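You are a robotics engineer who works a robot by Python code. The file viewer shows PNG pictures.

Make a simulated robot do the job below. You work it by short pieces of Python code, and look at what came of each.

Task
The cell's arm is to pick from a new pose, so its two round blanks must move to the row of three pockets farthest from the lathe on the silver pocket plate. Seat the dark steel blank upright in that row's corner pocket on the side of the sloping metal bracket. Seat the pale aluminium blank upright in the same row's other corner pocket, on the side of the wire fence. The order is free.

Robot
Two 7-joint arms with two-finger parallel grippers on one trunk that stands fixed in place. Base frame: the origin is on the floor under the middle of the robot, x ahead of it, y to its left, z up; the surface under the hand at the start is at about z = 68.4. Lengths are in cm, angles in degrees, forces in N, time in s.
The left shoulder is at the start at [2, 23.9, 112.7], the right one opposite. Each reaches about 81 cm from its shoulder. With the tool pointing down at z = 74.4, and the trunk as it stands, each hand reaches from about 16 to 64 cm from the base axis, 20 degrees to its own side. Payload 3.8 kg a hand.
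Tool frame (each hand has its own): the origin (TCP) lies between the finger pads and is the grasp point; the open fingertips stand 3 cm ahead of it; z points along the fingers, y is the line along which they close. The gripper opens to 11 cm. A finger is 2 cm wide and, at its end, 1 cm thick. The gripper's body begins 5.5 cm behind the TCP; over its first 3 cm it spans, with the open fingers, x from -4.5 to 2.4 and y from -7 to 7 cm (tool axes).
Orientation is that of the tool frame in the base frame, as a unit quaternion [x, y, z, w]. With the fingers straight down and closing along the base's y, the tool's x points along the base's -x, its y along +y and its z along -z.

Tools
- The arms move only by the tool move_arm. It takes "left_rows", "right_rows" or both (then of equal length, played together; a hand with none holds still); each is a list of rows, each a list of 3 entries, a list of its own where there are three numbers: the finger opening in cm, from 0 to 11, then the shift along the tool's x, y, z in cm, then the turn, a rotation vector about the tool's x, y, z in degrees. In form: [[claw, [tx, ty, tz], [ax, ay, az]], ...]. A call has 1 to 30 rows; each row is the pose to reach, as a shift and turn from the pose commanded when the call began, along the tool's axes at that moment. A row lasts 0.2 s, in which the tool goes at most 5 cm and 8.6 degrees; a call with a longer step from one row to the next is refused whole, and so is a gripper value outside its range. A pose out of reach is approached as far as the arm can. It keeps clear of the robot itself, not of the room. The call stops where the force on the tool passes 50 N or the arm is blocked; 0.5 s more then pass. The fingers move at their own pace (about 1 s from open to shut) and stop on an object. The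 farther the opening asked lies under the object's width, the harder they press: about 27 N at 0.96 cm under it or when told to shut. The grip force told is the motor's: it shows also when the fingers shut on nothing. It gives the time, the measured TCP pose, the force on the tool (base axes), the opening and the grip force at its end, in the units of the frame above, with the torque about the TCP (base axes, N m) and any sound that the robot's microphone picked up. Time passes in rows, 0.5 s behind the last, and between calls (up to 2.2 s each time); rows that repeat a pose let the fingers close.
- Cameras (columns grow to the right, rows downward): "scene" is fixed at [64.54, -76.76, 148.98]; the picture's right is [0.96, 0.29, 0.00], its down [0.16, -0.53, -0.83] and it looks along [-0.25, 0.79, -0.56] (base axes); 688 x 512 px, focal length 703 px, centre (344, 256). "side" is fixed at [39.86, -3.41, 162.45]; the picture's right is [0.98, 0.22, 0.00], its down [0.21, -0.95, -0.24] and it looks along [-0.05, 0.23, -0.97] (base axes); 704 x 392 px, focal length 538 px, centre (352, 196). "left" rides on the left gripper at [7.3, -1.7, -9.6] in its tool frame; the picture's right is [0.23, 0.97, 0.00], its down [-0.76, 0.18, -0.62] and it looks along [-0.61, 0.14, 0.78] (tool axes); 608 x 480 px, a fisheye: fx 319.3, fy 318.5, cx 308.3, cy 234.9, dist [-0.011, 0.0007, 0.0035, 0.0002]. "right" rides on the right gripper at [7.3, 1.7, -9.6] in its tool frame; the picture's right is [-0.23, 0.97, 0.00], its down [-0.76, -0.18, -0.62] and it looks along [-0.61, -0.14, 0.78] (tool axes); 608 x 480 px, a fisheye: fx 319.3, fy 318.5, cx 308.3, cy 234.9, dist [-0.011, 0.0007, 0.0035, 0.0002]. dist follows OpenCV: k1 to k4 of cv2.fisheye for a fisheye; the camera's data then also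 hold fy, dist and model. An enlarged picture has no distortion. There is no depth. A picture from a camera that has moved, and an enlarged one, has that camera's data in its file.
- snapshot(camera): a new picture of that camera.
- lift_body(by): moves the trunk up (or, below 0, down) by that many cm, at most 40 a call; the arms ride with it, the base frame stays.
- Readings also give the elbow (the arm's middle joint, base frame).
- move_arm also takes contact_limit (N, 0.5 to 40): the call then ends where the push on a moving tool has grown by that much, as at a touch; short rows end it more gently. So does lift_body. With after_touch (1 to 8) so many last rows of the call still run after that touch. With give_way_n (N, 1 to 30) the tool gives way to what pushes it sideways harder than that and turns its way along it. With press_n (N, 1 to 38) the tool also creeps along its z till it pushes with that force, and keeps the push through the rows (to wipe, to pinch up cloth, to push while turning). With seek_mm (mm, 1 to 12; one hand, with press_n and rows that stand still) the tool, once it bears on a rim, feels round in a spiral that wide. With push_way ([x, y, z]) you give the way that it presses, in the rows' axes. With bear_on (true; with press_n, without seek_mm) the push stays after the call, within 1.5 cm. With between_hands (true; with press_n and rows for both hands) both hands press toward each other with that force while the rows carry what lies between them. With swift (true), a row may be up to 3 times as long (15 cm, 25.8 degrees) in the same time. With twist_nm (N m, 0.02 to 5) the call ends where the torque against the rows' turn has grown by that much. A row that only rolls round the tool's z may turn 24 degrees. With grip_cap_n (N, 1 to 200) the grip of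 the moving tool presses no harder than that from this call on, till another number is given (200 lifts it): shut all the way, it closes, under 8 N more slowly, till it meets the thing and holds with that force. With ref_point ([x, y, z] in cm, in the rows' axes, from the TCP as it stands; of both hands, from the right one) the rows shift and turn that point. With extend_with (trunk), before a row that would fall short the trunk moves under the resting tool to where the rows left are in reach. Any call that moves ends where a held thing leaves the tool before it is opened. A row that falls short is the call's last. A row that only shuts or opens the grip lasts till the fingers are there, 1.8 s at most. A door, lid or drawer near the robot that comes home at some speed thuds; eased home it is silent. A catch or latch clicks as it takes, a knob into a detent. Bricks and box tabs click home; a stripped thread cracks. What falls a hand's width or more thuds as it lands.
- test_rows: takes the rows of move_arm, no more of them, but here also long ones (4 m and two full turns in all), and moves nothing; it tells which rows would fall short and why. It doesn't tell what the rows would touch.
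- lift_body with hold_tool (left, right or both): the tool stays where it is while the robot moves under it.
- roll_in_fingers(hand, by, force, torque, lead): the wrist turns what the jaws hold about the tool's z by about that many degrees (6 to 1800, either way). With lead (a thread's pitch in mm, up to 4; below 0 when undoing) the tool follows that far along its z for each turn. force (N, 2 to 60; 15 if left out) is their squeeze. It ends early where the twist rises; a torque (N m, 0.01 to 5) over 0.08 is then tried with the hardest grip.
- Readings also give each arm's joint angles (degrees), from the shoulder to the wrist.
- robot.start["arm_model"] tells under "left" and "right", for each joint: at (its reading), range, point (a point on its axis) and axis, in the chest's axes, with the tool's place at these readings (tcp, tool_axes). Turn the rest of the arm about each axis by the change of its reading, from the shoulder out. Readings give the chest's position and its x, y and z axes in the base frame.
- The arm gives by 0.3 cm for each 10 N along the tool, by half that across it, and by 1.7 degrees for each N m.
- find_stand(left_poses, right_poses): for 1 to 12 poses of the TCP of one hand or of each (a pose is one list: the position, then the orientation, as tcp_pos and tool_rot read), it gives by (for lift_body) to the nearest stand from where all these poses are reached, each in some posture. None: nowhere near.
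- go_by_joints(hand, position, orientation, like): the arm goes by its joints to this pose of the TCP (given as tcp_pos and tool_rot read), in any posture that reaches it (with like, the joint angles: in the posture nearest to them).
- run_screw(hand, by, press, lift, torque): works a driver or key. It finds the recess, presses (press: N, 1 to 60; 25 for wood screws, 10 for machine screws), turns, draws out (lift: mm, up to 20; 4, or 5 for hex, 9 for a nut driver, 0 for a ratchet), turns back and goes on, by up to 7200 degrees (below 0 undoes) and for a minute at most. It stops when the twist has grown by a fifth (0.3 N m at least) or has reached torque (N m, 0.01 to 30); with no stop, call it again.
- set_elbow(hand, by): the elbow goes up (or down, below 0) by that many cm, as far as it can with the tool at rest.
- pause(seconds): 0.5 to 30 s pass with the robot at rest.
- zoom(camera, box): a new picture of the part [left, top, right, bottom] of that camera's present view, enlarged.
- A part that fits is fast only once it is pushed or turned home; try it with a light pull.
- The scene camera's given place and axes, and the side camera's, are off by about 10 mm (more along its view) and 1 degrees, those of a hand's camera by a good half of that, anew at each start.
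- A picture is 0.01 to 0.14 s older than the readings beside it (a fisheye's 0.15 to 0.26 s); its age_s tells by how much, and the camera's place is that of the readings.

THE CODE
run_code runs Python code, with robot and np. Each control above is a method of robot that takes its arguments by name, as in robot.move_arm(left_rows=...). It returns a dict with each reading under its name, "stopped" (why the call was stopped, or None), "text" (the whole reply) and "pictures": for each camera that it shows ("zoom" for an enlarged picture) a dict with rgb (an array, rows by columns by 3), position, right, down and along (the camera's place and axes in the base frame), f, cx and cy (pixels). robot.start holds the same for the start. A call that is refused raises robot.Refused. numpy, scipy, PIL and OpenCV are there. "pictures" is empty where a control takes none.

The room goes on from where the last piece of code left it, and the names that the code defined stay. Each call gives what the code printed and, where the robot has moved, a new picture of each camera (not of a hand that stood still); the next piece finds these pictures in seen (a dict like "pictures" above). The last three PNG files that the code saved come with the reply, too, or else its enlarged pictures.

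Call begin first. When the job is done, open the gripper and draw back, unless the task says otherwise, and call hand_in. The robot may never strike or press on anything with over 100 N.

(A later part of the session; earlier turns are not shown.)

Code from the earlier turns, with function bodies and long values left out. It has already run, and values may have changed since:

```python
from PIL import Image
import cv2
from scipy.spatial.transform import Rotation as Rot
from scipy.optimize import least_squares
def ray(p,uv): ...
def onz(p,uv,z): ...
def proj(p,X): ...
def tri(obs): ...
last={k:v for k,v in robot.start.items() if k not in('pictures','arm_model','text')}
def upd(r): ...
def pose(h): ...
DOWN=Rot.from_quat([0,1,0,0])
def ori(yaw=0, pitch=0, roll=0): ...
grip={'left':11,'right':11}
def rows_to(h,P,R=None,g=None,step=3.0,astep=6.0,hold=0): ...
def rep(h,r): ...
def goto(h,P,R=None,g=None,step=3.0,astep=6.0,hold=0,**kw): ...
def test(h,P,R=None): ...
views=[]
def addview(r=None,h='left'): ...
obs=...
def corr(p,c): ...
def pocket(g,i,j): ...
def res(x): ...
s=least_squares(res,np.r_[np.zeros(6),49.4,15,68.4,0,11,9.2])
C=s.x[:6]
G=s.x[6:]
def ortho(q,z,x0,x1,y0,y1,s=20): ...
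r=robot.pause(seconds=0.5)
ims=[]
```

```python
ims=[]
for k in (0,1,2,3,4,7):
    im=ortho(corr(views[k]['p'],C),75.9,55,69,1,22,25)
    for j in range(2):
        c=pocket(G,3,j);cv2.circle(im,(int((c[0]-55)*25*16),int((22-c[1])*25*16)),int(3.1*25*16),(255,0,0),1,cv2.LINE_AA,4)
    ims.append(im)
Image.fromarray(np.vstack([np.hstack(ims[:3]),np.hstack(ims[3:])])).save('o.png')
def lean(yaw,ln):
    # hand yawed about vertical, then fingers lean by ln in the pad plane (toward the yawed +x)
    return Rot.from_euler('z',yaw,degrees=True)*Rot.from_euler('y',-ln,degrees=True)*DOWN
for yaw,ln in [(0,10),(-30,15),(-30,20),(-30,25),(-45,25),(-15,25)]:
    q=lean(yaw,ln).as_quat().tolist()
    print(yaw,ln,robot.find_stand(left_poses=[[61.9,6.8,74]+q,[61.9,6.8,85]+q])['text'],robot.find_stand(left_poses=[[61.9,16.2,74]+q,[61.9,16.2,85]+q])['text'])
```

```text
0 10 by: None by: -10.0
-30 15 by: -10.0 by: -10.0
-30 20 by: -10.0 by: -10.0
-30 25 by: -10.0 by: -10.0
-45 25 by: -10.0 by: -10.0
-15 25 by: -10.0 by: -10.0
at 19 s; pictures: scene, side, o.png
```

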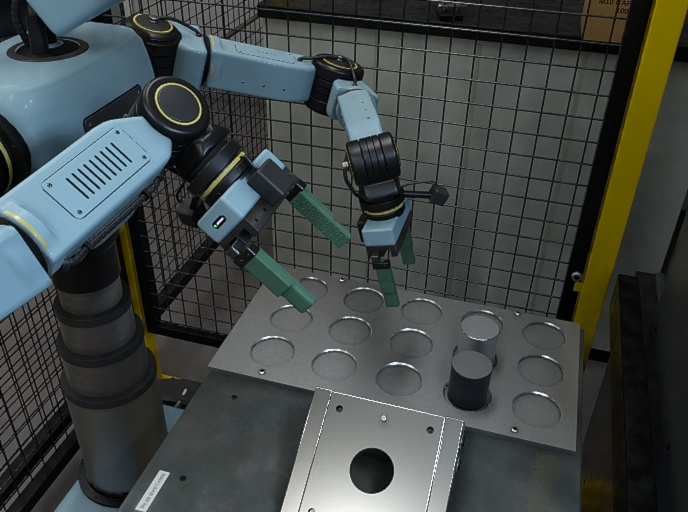

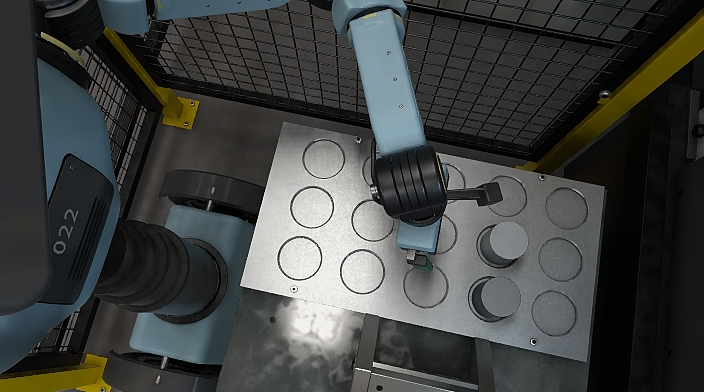

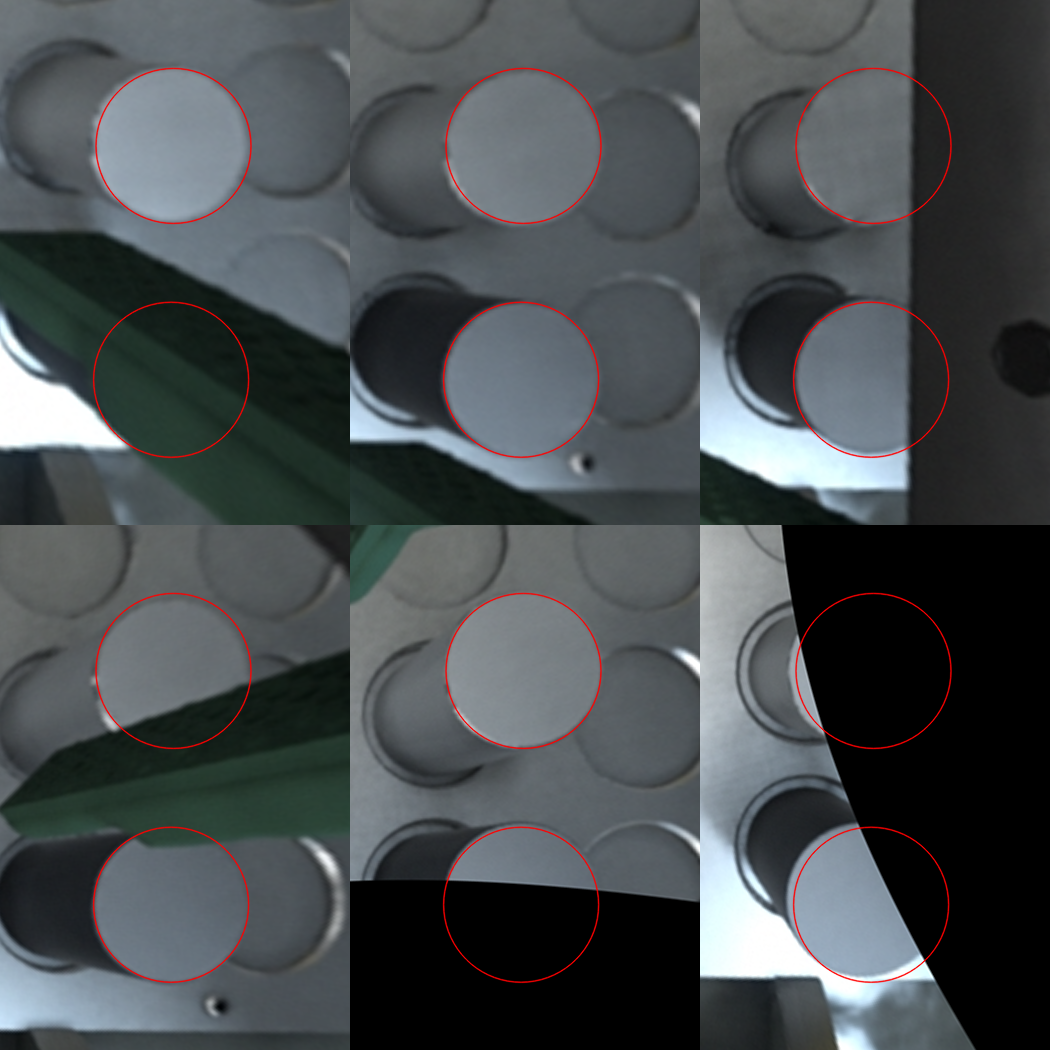

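```python
def el(): print('  elbow',last['left_elbow'],'joints',last['left_joint angles'],'chest',last['chest position'])
RA=lean(-35,20)
r=goto('left',[49,14,88],ori(90,0));el()
test('left',[56,14,88],RA)
r=goto('left',[56,14,88],RA);el()
r=upd(robot.lift_body(by=-10,hold_tool='left'));rep('left',r);el()
test('left',[61.92,16.18,83],RA);test('left',[61.92,16.18,73.3],RA)
```

```text
left t 22.2 pos [48.99 14.19 87.87] z [-0.007, -0.001, -1.0] y [-1.0, 0.003, 0.007] F [-0.6, 0.4, -0.2] T [0.02, -0.03, 0.01] w 11.02 gf 0.0 stopped None
  elbow [30.75, 37.87, 107.86] joints [80.2, 30.7, -85.6, 88.7, -98.0, 89.3, -32.3] chest [0.03, -0.02, 112.54]
every row is in reach
left t 26.8 pos [56.19 13.97 88.11] z [0.283, -0.196, -0.939] y [0.572, 0.82, 0.001] F [0.5, 0.3, -0.3] T [-0.02, 0.01, -0.02] w 11.02 gf 0.1 stopped None
  elbow [30.47, 39.45, 109.25] joints [83.5, 33.6, -92.1, 85.5, -101.5, 64.7, -160.9] chest [-0.03, -0.02, 112.59]
left t 29.0 pos [56.09 14.03 88.05] z [0.284, -0.194, -0.939] y [0.569, 0.822, 0.002] F [-0.9, 0.1, 0.3] T [0.01, 0.01, 0.01] w 11.02 gf 0.1 stopped None
  elbow [30.37, 39.6, 104.09] joints [92.8, 34.2, -88.7, 86.7, -94.2, 73.8, -161.4] chest [0.1, -0.03, 102.81]
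left hand would fall short: row 2 (row 2: joint 7 at its end (1 is at the shoulder); short by 1.2 cm and 0.0 degrees; another posture of the arm reaches the last pose; with extend_with the robot looks for a place from which the rows are in reach)
left hand would fall short: row 4 (row 4: joint 7 at its end (1 is at the shoulder); short by 2.9 cm and 0.0 degrees; another posture of the arm reaches the last pose; with extend_with the robot looks for a place from which the rows are in reach)
at 29 s; pictures: scene, right, left, side
```

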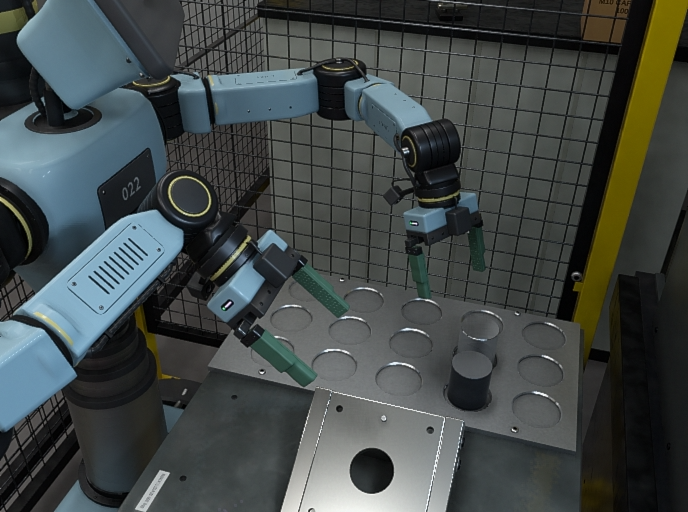

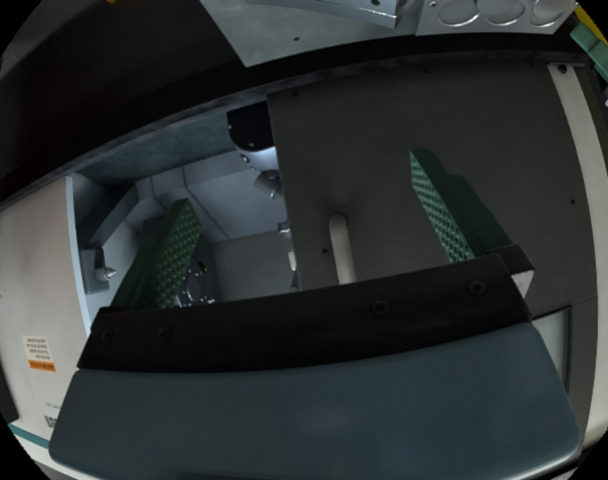

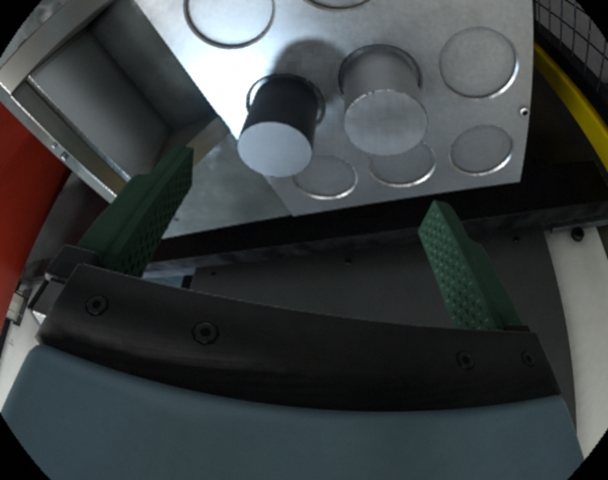

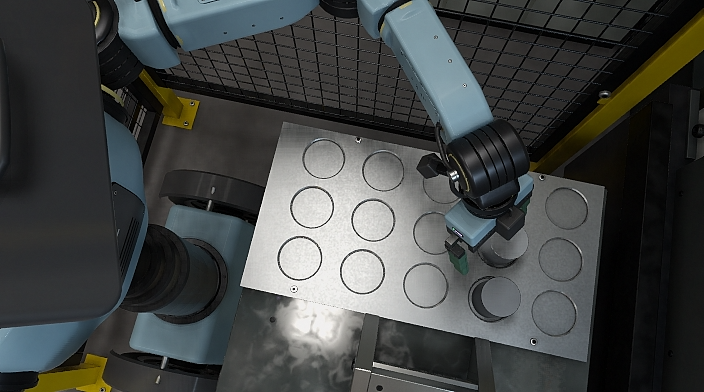

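```python
addview()
RA=lean(45,20)
A=np.array([61.92,16.18,73.3])
test('left',[61.92,16.18,83],RA)
r=goto('left',[61.92,16.18,83],RA,g=8.6,hold=2);el()
test('left',A,RA)
p=addview()
def overlay(p,circles,name='ov.png',c=None,scale=2):
    q=corr(p,C if c is None else c)
    im=cv2.resize(p['rgb'],None,fx=scale,fy=scale,interpolation=cv2.INTER_CUBIC)
    t=np.linspace(0,2*np.pi,48,endpoint=False)
    for cc,rad,col in circles:
        uv=proj(q,np.array(cc)+rad*np.stack([np.cos(t),np.sin(t),0*t],1))
        for u in uv: cv2.circle(im,(int(((u[0]+.5)*scale-.5)*16),int(((u[1]+.5)*scale-.5)*16)),20,col,-1,cv2.LINE_AA,4)
    Image.fromarray(im).save(name)
allp=[(pocket(G,i,j),3.9,(255,0,0)) for i in range(5) for j in range(3)]
overlay(p,allp+[([61.92,16.18,75.9],3.1,(255,255,0)),([61.83,6.83,75.9],3.1,(255,255,0))])
```

```text
every row is in reach
left t 32.2 pos [61.86 16.1  83.04] z [0.243, 0.242, -0.939] y [-0.703, 0.711, 0.002] F [-0.4, -0.2, 0.4] T [0.02, 0.02, 0.01] w 8.6 gf 0.0 stopped None
  elbow [33.65, 29.83, 102.89] joints [90.3, 16.0, -94.6, 60.1, -107.7, 86.1, -90.0] chest [0.09, -0.02, 102.8]
every row is in reach
at 32 s; pictures: scene, left, side, ov.png
```

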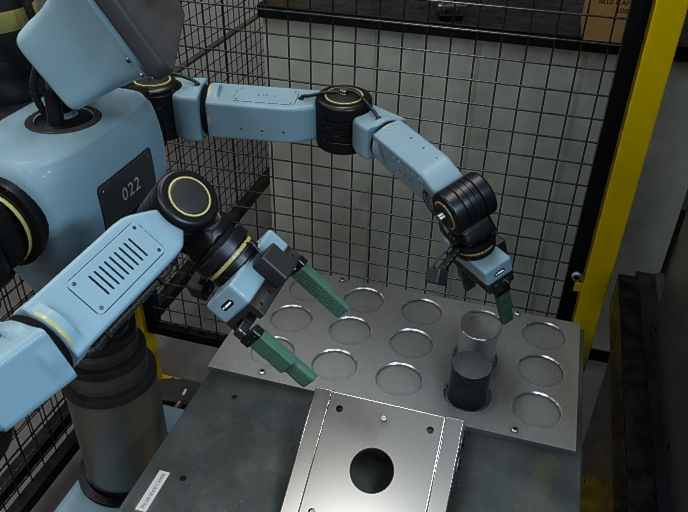

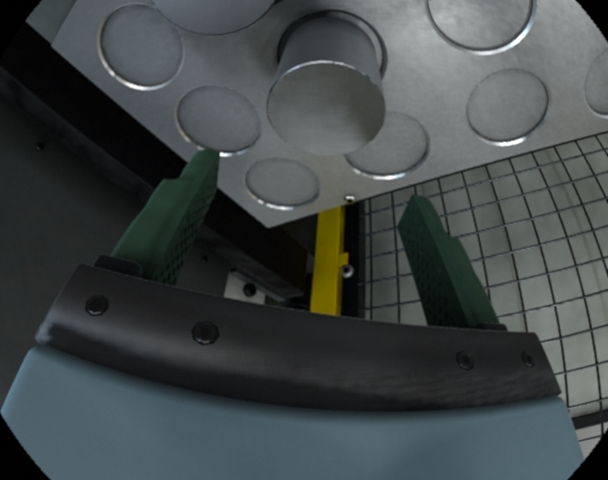

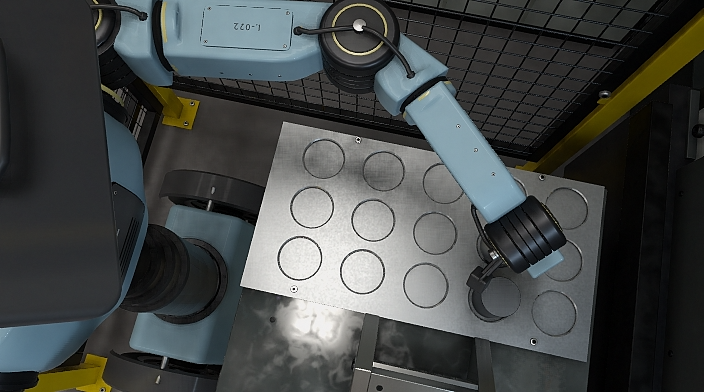

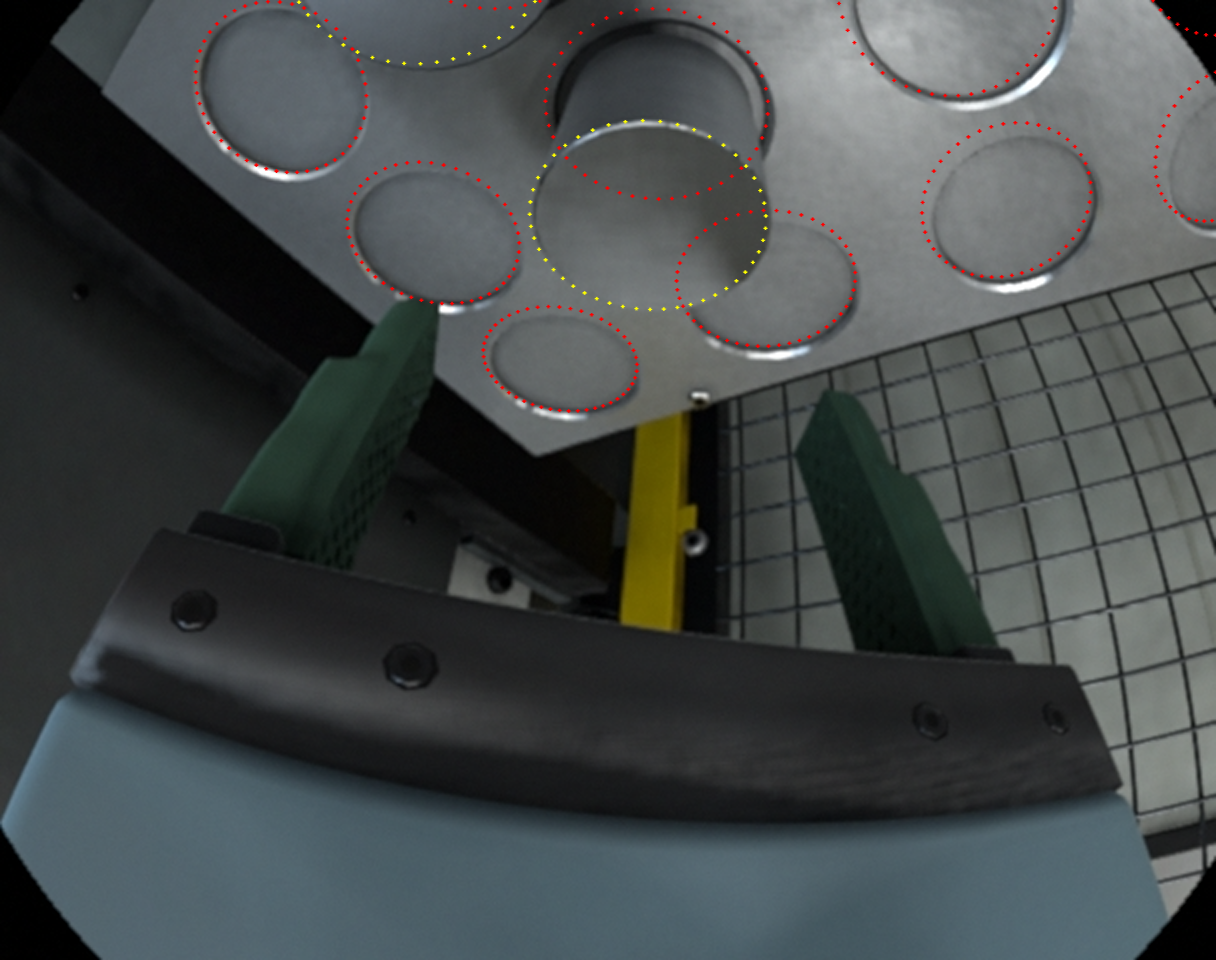

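```python
r=goto('left',[61.92,16.2,78],RA,step=1.5,contact_limit=6);el()
if not r['stopped']:
    r=goto('left',[61.92,16.2,73.6],RA,step=1.0,contact_limit=6);el()
p=addview()
overlay(p,allp+[([61.92,16.18,75.9],3.1,(255,255,0))])
z=robot.zoom(camera='scene',box=[420,280,560,420])
Image.fromarray(z['pictures']['zoom']['rgb']).save('z.png')
```

```text
left t 34.6 pos [62.13 16.18 77.95] z [0.245, 0.238, -0.94] y [-0.707, 0.708, -0.005] F [0.2, 0.2, -0.1] T [0.0, -0.01, -0.01] w 8.6 gf 0.2 stopped None
  elbow [33.75, 29.42, 99.99] joints [85.8, 15.0, -96.1, 57.3, -109.7, 81.2, -89.3] chest [0.09, -0.03, 102.8]
left t 36.8 pos [61.69 16.15 73.55] z [0.239, 0.247, -0.939] y [-0.71, 0.705, 0.004] F [0.3, -0.3, -0.2] T [-0.01, -0.03, -0.01] w 8.6 gf 0.0 stopped None
  elbow [33.5, 28.7, 97.62] joints [82.0, 13.9, -97.8, 55.6, -111.6, 77.6, -88.2] chest [0.09, -0.03, 102.8]
at 37 s; pictures: scene, left, side, ov.png, z.png
```

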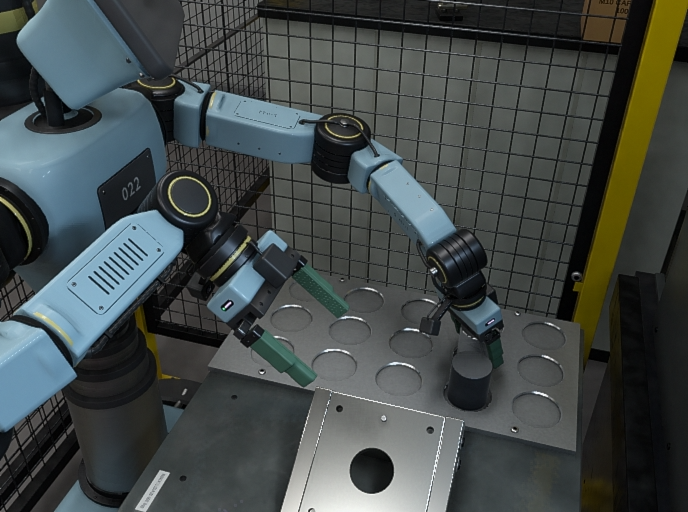

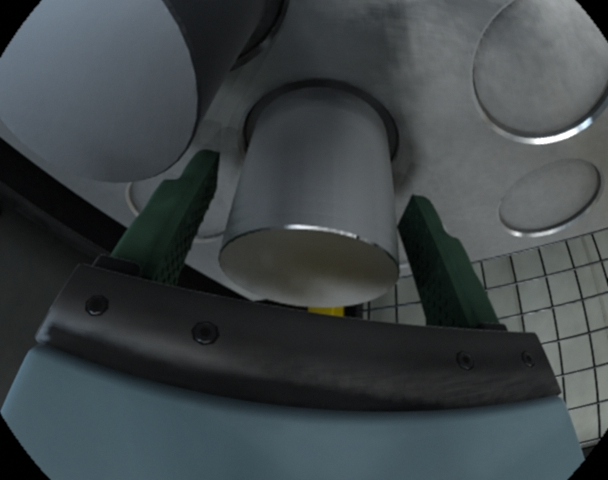

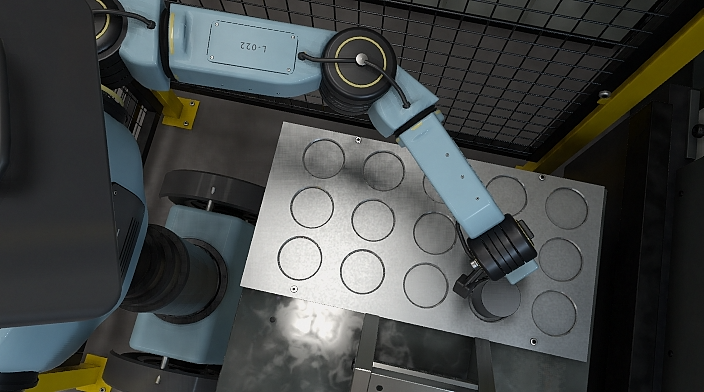

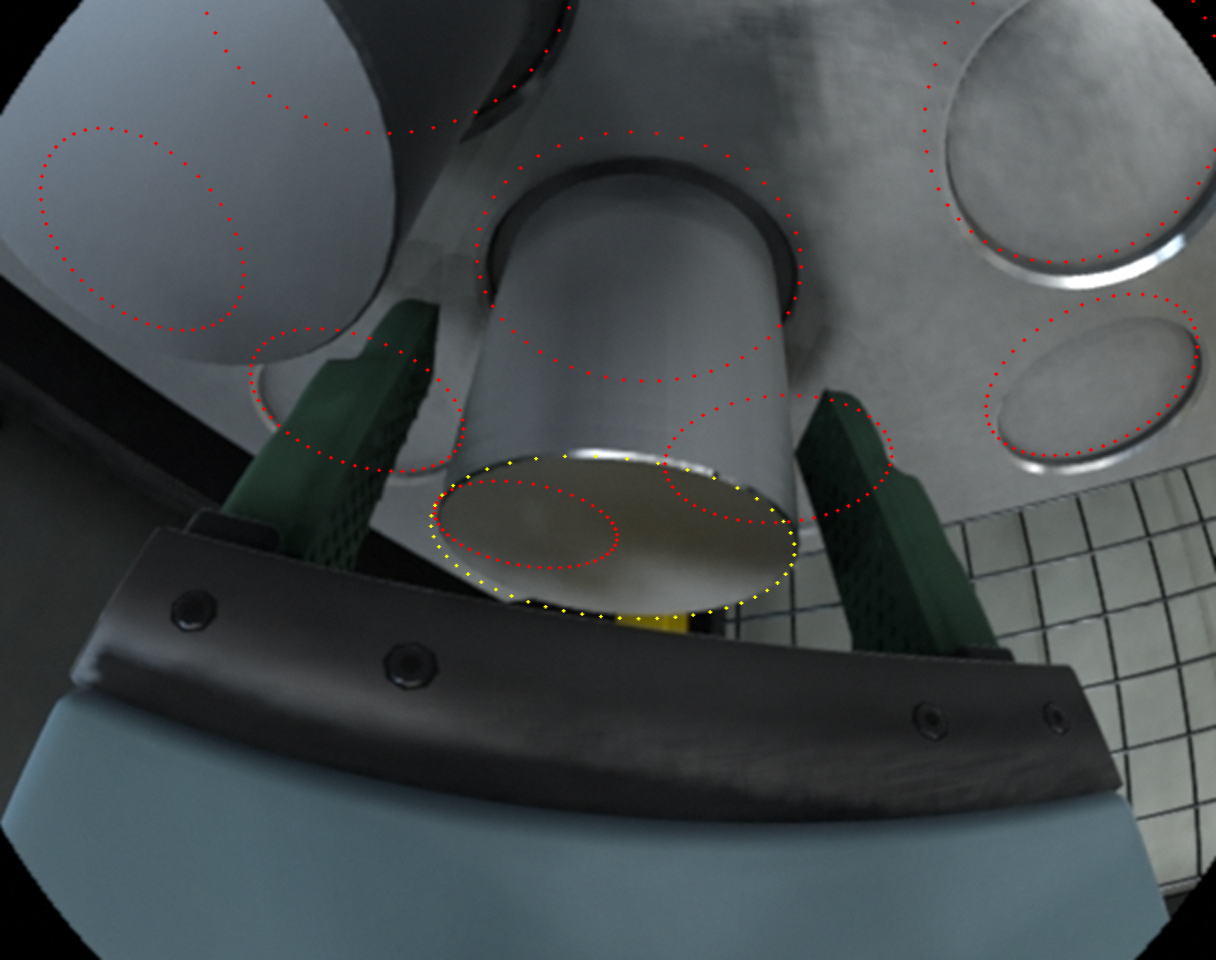

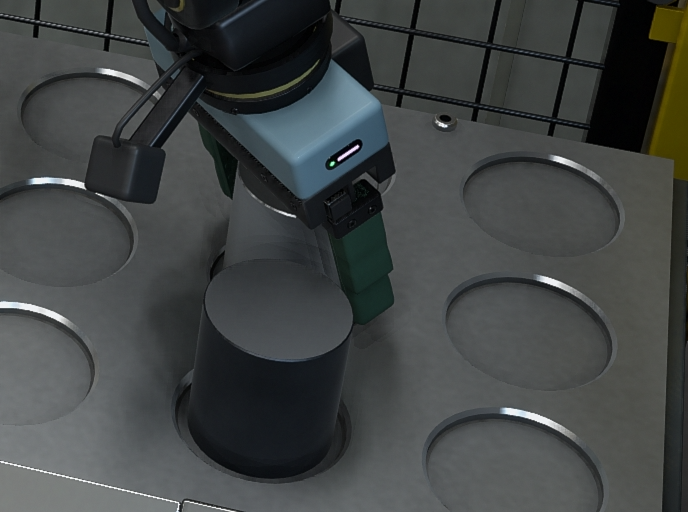

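```python
def setgrip(h,g,n=1,**kw):
    grip[h]=g
    r=upd(robot.move_arm(**{h+'_rows':[[g,[0,0,0],[0,0,0]]]*n},**kw));rep(h,r);print('  mean F',r.get(h+'_mean force'));return r
def shift(h,d,step=1.0,hold=0,**kw):
    p0,R0=pose(h)
    return goto(h,p0+np.array(d,float),R0,step=step,hold=hold,**kw)
r=setgrip('left',0,4)
graspA=pose('left'); pA0=addview()
r=shift('left',[0,0,4],step=0.5,hold=3);print(r.get('left_mean force'))
pA1=addview()
Image.fromarray(np.hstack([pA0['rgb'],pA1['rgb']])).save('v.png')
```

```text
left t 38.2 pos [61.7  16.14 73.54] z [0.241, 0.245, -0.939] y [-0.709, 0.705, 0.002] F [0.4, -0.2, 0.9] T [-0.02, -0.02, 0.01] w 6.26 gf 27.3 stopped None
  mean F [0.23, -0.3, -0.2]
left t 40.7 pos [61.77 16.2  77.64] z [0.241, 0.245, -0.939] y [-0.709, 0.705, 0.002] F [0.2, 0.7, -6.4] T [-0.03, 0.02, 0.02] w 6.26 gf 26.9 stopped None
[-0.21, -0.52, -5.83]
at 41 s; pictures: scene, left, side, v.png
```

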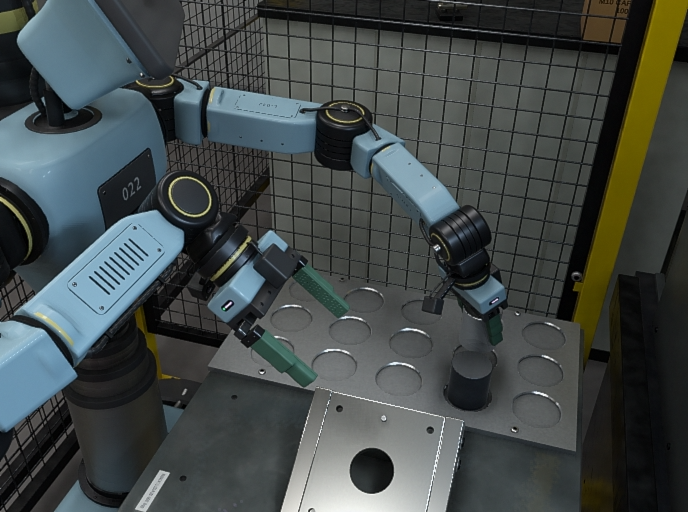

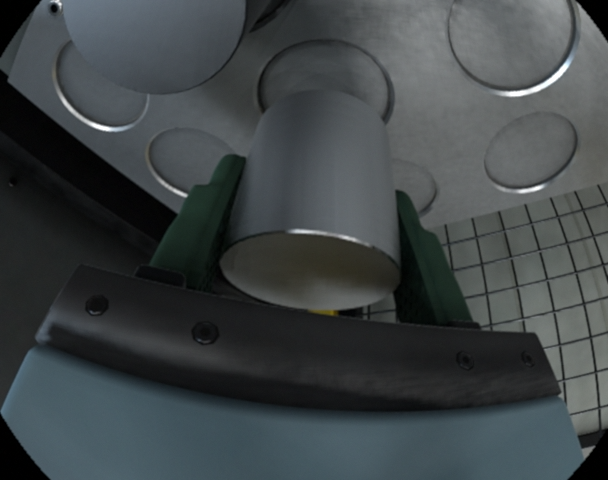

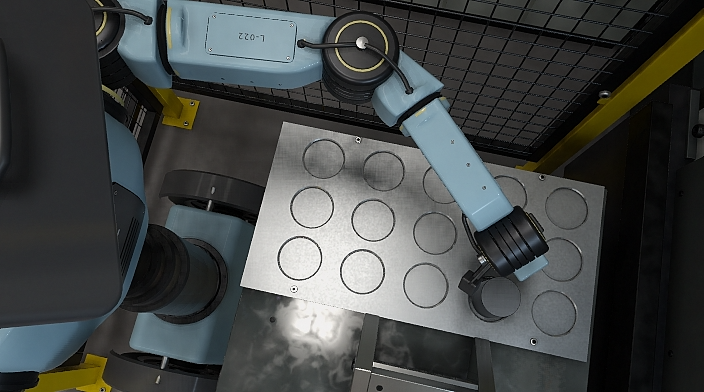

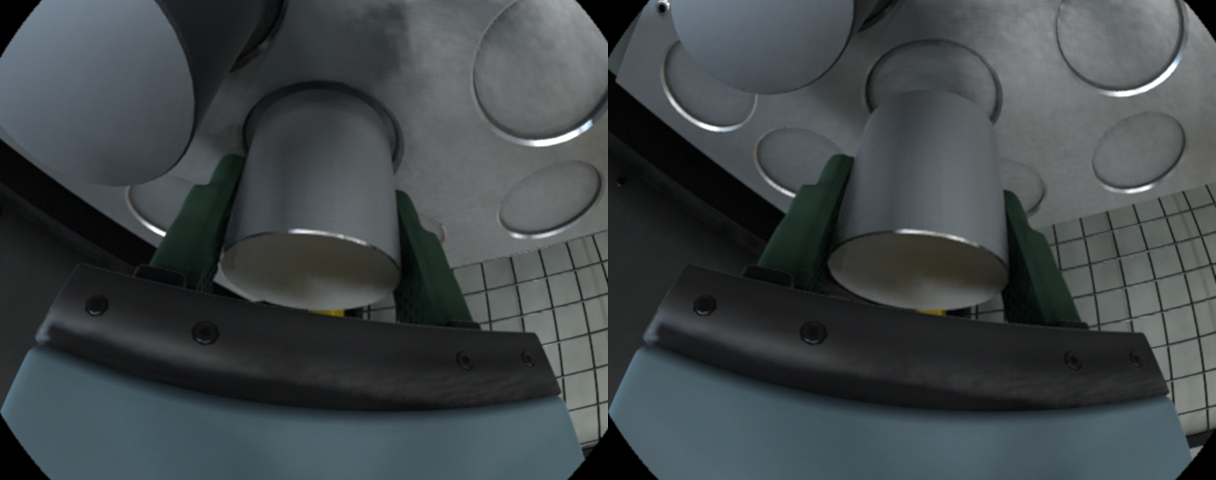

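```python
Rg=graspA[1]
def yawed(R,a): return Rot.from_euler('z',a,degrees=True)*R
r=goto('left',[61.8,16.4,82.5],Rg,step=1.5);el()
test('left',[50,18,82],yawed(Rg,25))
r=goto('left',[50,18,82],yawed(Rg,25),step=1.5,astep=4);el()
r=upd(robot.lift_body(by=27,hold_tool='left'));rep('left',r);el()
test('left',[28.56,25.87,79],yawed(Rg,65))
```

```text
left t 41.9 pos [61.66 16.39 82.33] z [0.241, 0.245, -0.939] y [-0.709, 0.705, 0.002] F [-1.2, 0.1, -6.0] T [-0.02, 0.02, 0.01] w 6.26 gf 27.2 stopped None
  elbow [33.82, 30.13, 102.45] joints [90.0, 16.6, -95.0, 60.8, -107.7, 85.7, -89.4] chest [0.13, -0.02, 102.8]
every row is in reach
left t 44.0 pos [50.03 18.16 82.05] z [0.116, 0.325, -0.939] y [-0.94, 0.341, 0.001] F [-0.1, -0.6, -5.3] T [-0.01, 0.0, 0.0] w 6.26 gf 26.7 stopped None
  elbow [31.59, 37.2, 102.17] joints [89.7, 29.1, -94.5, 91.7, -105.2, 99.0, -47.8] chest [0.12, -0.01, 102.8]
left t 48.4 pos [50.08 18.01 81.91] z [0.115, 0.323, -0.939] y [-0.94, 0.342, 0.003] F [0.0, 0.2, -6.2] T [-0.03, 0.02, -0.02] w 6.26 gf 27.7 stopped None
  elbow [30.01, 30.53, 115.2] joints [64.4, 17.0, -104.4, 63.1, -121.7, 72.5, -49.9] chest [0.14, 0.05, 129.51]
every row is in reach
at 48 s; pictures: scene, right, left, side
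```

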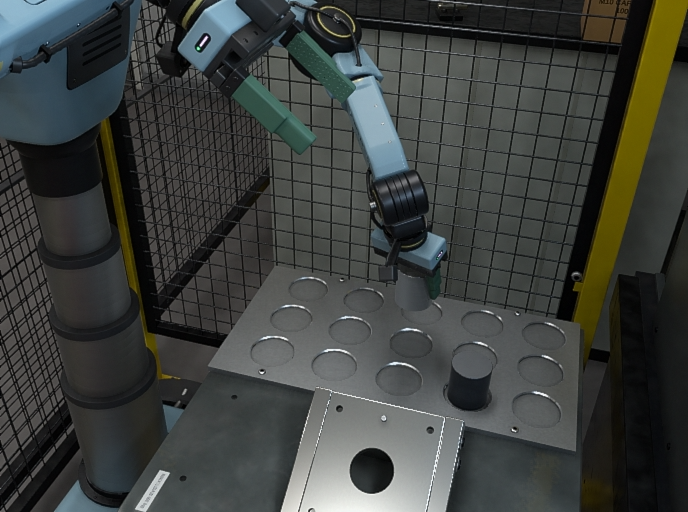

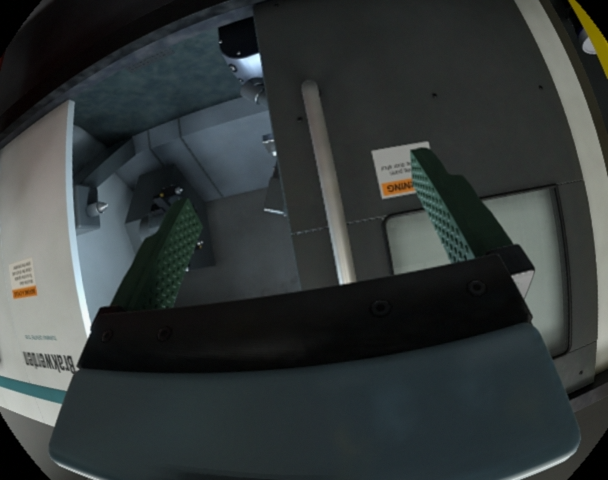

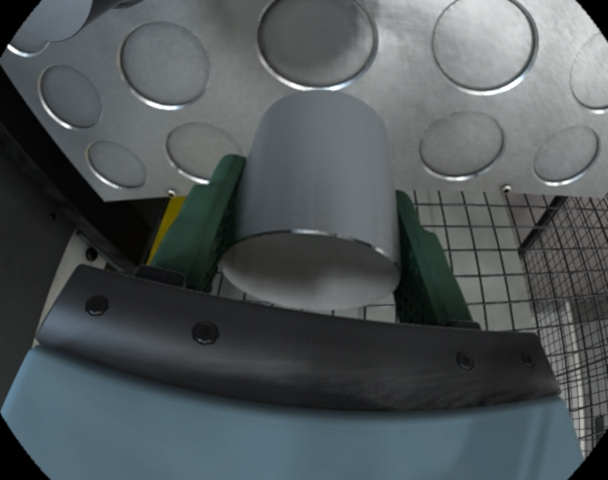

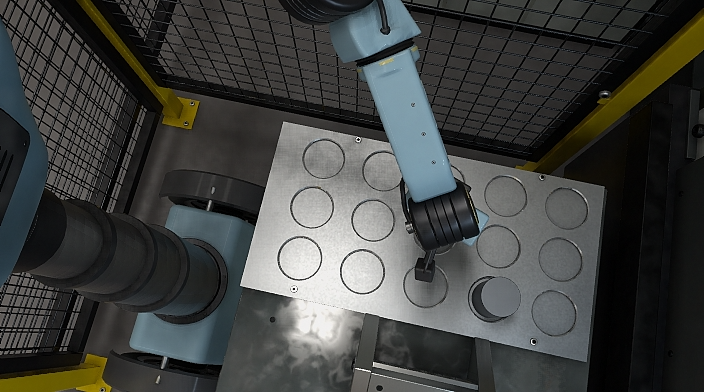

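```python
addview()
r=goto('left',[38,22,79],yawed(Rg,45),step=1.5,astep=4);el();addview()
if last['left_elbow'][1]<41:
    r=goto('left',[28.56,25.87,77.5],yawed(Rg,65),step=1.5,astep=4,hold=2);el()
p=addview()
allp=[(pocket(G,i,j)+[0,0,0.4],3.8,(255,0,0)) for i in range(5) for j in range(3)]
overlay(p,allp)
```

```text
left t 50.6 pos [37.87 22.07 79.2 ] z [-0.002, 0.344, -0.939] y [-1.0, -0.003, 0.001] F [0.3, -0.2, -5.7] T [-0.01, -0.06, 0.03] w 6.26 gf 26.8 stopped None
  elbow [26.23, 37.61, 113.65] joints [58.2, 30.4, -105.4, 86.9, -127.0, 78.5, -18.5] chest [0.13, 0.05, 129.51]
left t 52.4 pos [28.69 25.95 77.57] z [-0.122, 0.321, -0.939] y [-0.939, -0.344, 0.004] F [0.2, 0.8, -4.9] T [-0.04, 0.01, -0.03] w 6.26 gf 27.1 stopped None
  elbow [22.01, 42.6, 112.54] joints [50.7, 40.6, -104.3, 98.7, -129.5, 79.2, 3.4] chest [0.11, 0.05, 129.51]
at 52 s; pictures: scene, left, side, ov.png
```

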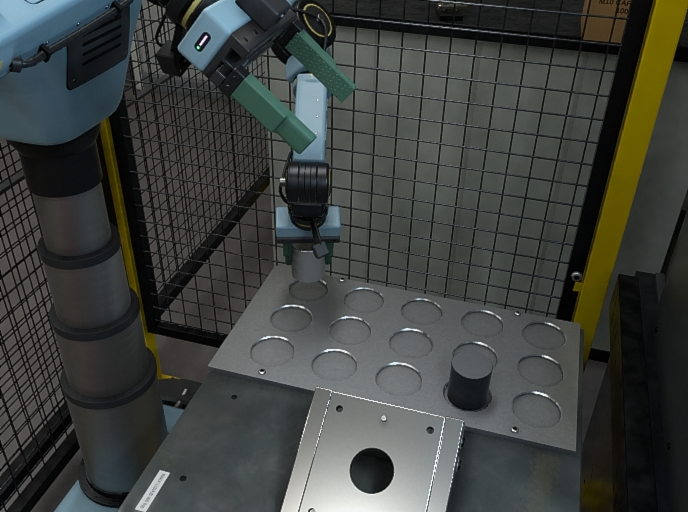

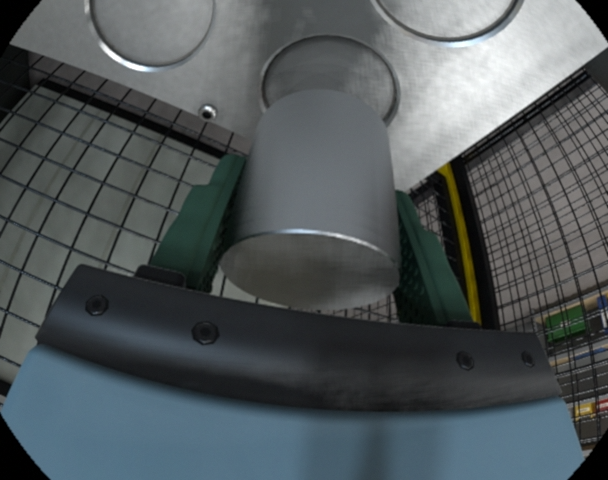

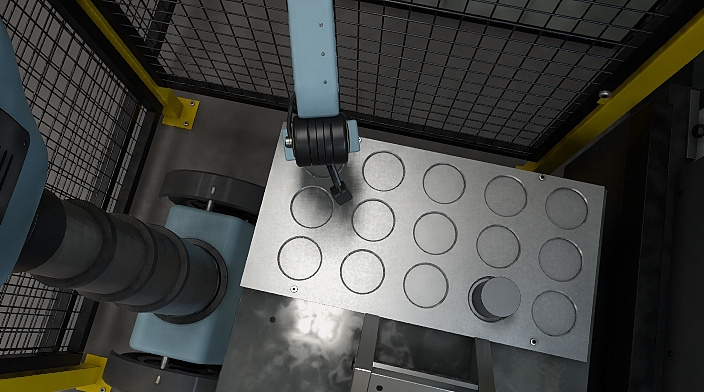

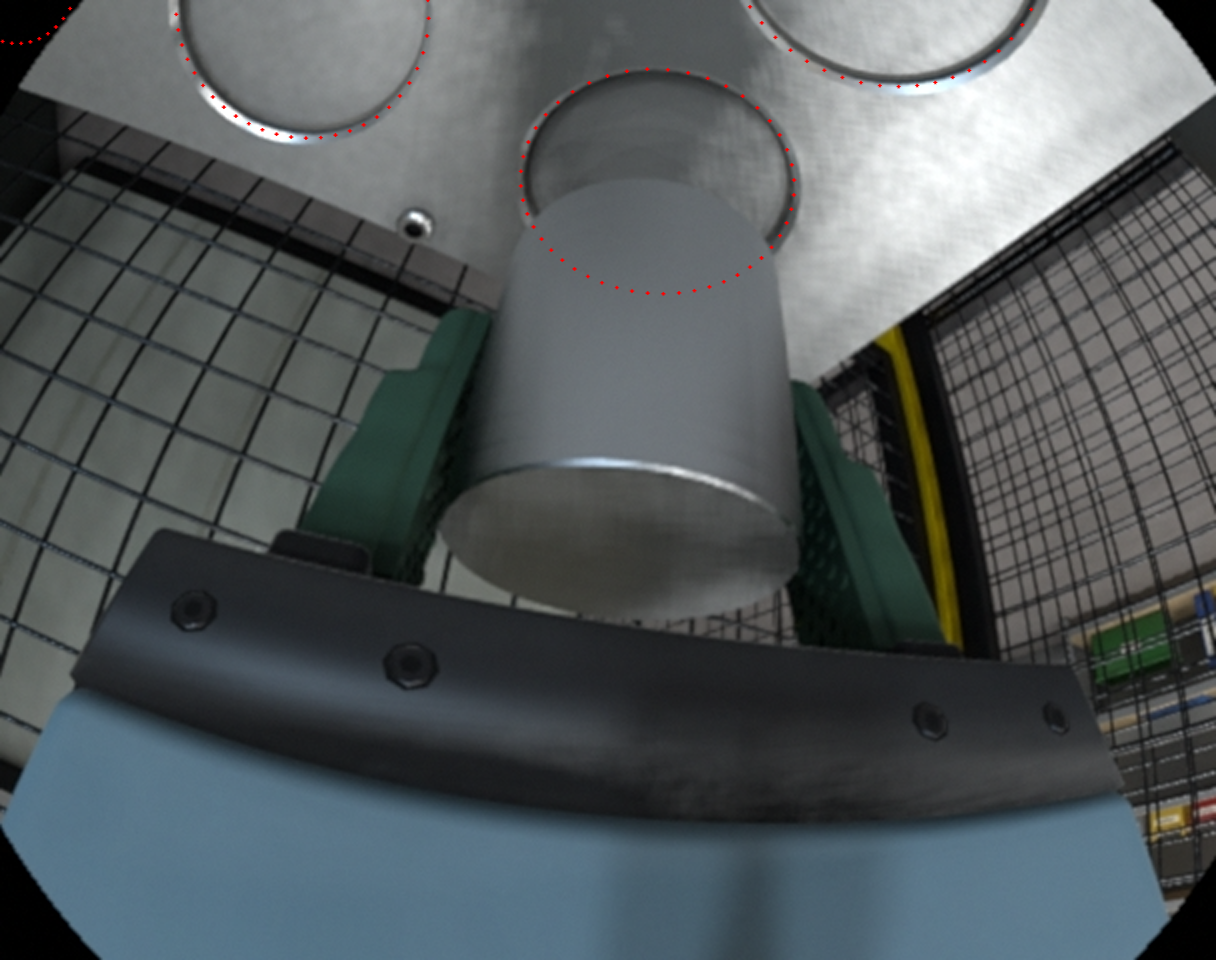

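```python
def fitc(P,r=None):
    f=(lambda x:np.hypot(P[:,0]-x[0],P[:,1]-x[1])-(x[2] if r is None else r))
    s=least_squares(f,np.r_[P[:,:2].mean(0),3.5]);return s.x,np.abs(s.fun).max()
q=corr(p,C)
def px(l): return (np.array(l,float)+.5)/2-.5
rim=px([(655,69),(590,84),(545,118),(520,180),(528,218),(730,87),(780,130),(800,185),(790,235)])
print('rim',fitc(onz(q,rim,69.0)))
bot=px([(640,178),(590,186),(550,205),(700,190),(740,213),(765,242)])
top=px([(600,462),(500,476),(441,525),(700,482),(790,525),(798,550),(660,621),(500,590)])
for dz in (2.2,2.35,2.5): print('top',dz,fitc(onz(q,top,77.55+dz)))
for dz in (-4.9,-5.1,-5.3): print('bot',dz,fitc(onz(q,bot,77.55+dz),3.1))
ims=[]
for pp,cc in ((pA1,pocket(G,3,1)),(p,pocket(G,0,2))):
    qq=corr(pp,C); im=ortho(qq,69.0,cc[0]-6,cc[0]+6,cc[1]-6,cc[1]+6,50)
    cv2.circle(im,(300,300),int(3.85*50),(255,0,0),1,cv2.LINE_AA); ims.append(im[:600,:600])
    M=np.stack([pp['right'],pp['down'],pp['along']],1)
    Mt=np.stack([[0.2262,0.9741,0],[-0.7618,0.1765,-0.6233],[-0.6069,0.1414,0.782]],1)
    Rt=M@np.linalg.inv(Mt); print('tcp from cam',pp['position']-Rt@np.array([7.27,-1.7,-9.55]),'z',Rt[:,2].round(3).tolist())
Image.fromarray(np.hstack(ims)).save('o.png')
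```

```text
rim (array([28.4 , 25.93,  3.91]), np.float64(0.030534745013181208))
top 2.2 (array([28.51, 26.36,  3.1 ]), np.float64(0.08619756408320667))
top 2.35 (array([28.68, 26.07,  2.99]), np.float64(0.08337193513914709))
top 2.5 (array([28.84, 25.78,  2.89]), np.float64(0.08054630620692649))
bot -4.9 (array([28.46, 26.3 ,  3.5 ]), np.float64(0.029658109696523383))
bot -5.1 (array([28.4, 26.4,  3.5]), np.float64(0.04356567434700853))
bot -5.3 (array([28.34, 26.49,  3.5 ]), np.float64(0.05806192251427422))
tcp from cam [61.68 16.26 77.56] z [0.24, 0.243, -0.94]
tcp from cam [28.64 25.95 77.44] z [-0.121, 0.32, -0.94]
at 52 s; pictures: o.png
```

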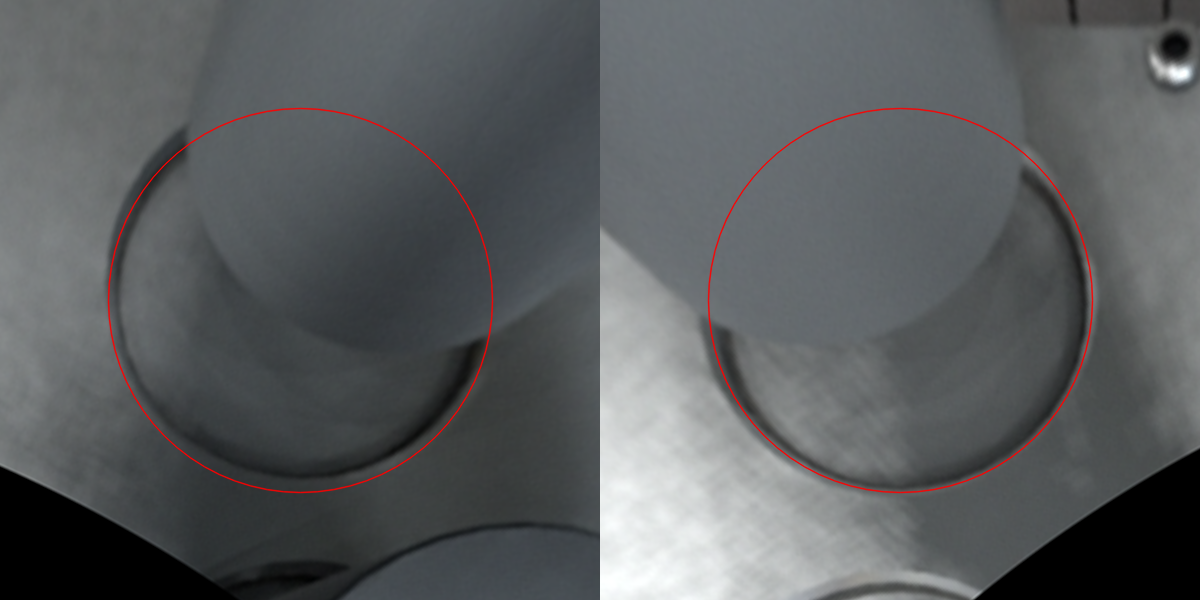

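```python
r=shift('left',[-0.06,-0.35,-2.6],step=0.6,contact_limit=4);el()
p=addview()
Image.fromarray(np.hstack([pA0['rgb'],p['rgb']])).save('v.png')
z=robot.zoom(camera='scene',box=[260,225,360,315])
Image.fromarray(z['pictures']['zoom']['rgb']).save('z.png')
```

```text
left t 53.8 pos [28.64 25.43 74.88] z [-0.122, 0.321, -0.939] y [-0.939, -0.344, 0.004] F [-0.2, 0.1, -5.8] T [-0.02, -0.01, 0.04] w 6.26 gf 27.1 stopped None
  elbow [21.94, 41.22, 110.89] joints [48.4, 37.6, -104.7, 92.8, -130.4, 76.4, 2.5] chest [0.12, 0.05, 129.51]
at 54 s; pictures: scene, left, side, v.png, z.png
```

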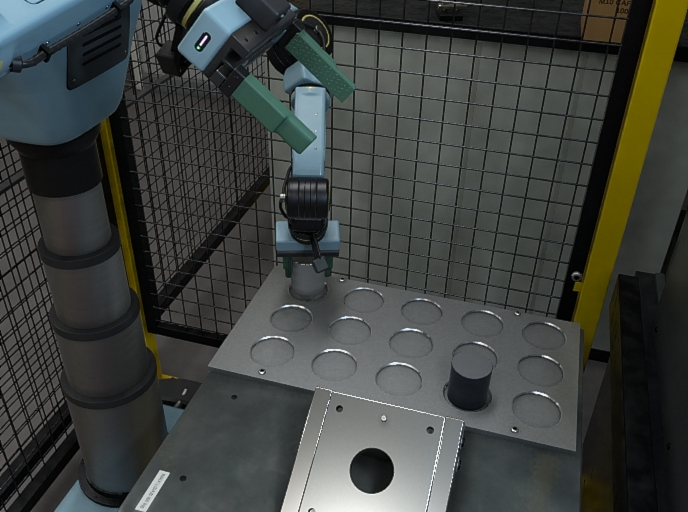

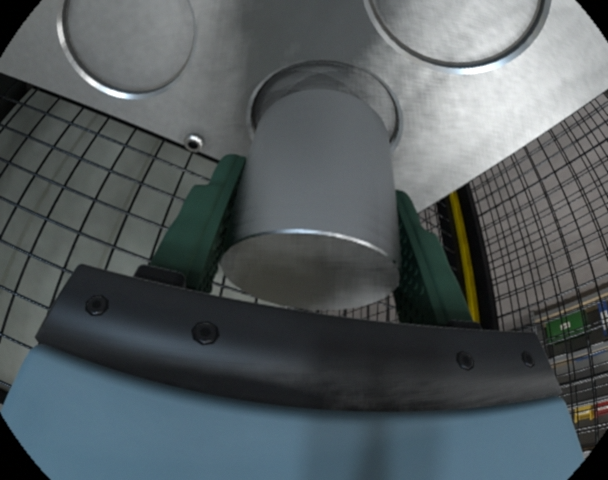

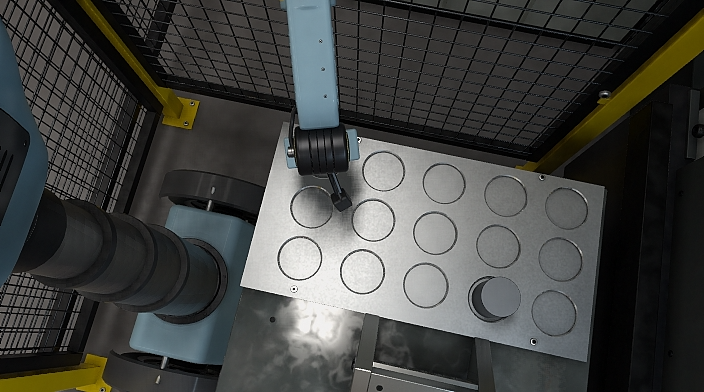

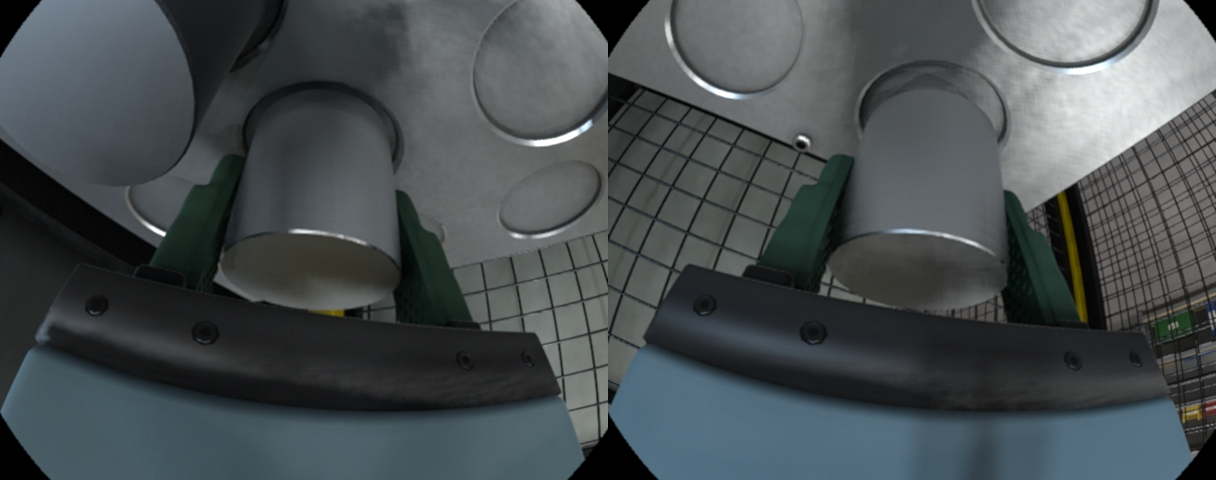

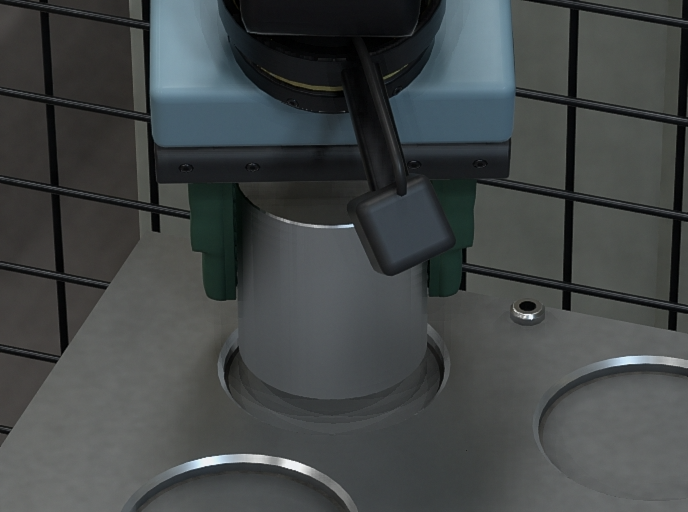

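```python
r=shift('left',[0,0,-1.8],step=0.12,contact_limit=4);el()
r=upd(robot.pause(seconds=0.6));rep('left',r);print(r['left_mean force'])
p=addview()
Image.fromarray(np.hstack([pA0['rgb'],p['rgb']])).save('v.png')
z=robot.zoom(camera='scene',box=[260,225,360,315])
Image.fromarray(z['pictures']['zoom']['rgb']).save('z.png')
```

```text
left t 57.0 pos [28.64 25.51 73.71] z [-0.122, 0.321, -0.939] y [-0.939, -0.344, 0.004] F [-0.4, 0.5, -5.5] T [-0.01, 0.04, -0.01] w 6.26 gf 26.9 stopped stopped in row 13 (left hand): the force on the tool changed by as much as was asked; the commanded pose now lies on the row's line, as far along as the tool got
  elbow [21.69, 40.63, 110.0] joints [47.3, 36.6, -104.8, 90.1, -130.9, 74.7, 1.9] chest [0.1, 0.04, 129.51]
left t 57.5 pos [28.66 25.51 73.71] z [-0.122, 0.32, -0.939] y [-0.938, -0.347, 0.004] F [0.1, -0.4, -5.5] T [-0.03, -0.05, -0.03] w 6.26 gf 27.3 stopped None
[0.0, 0.06, -5.94]
at 58 s; pictures: scene, left, side, v.png, z.png
```

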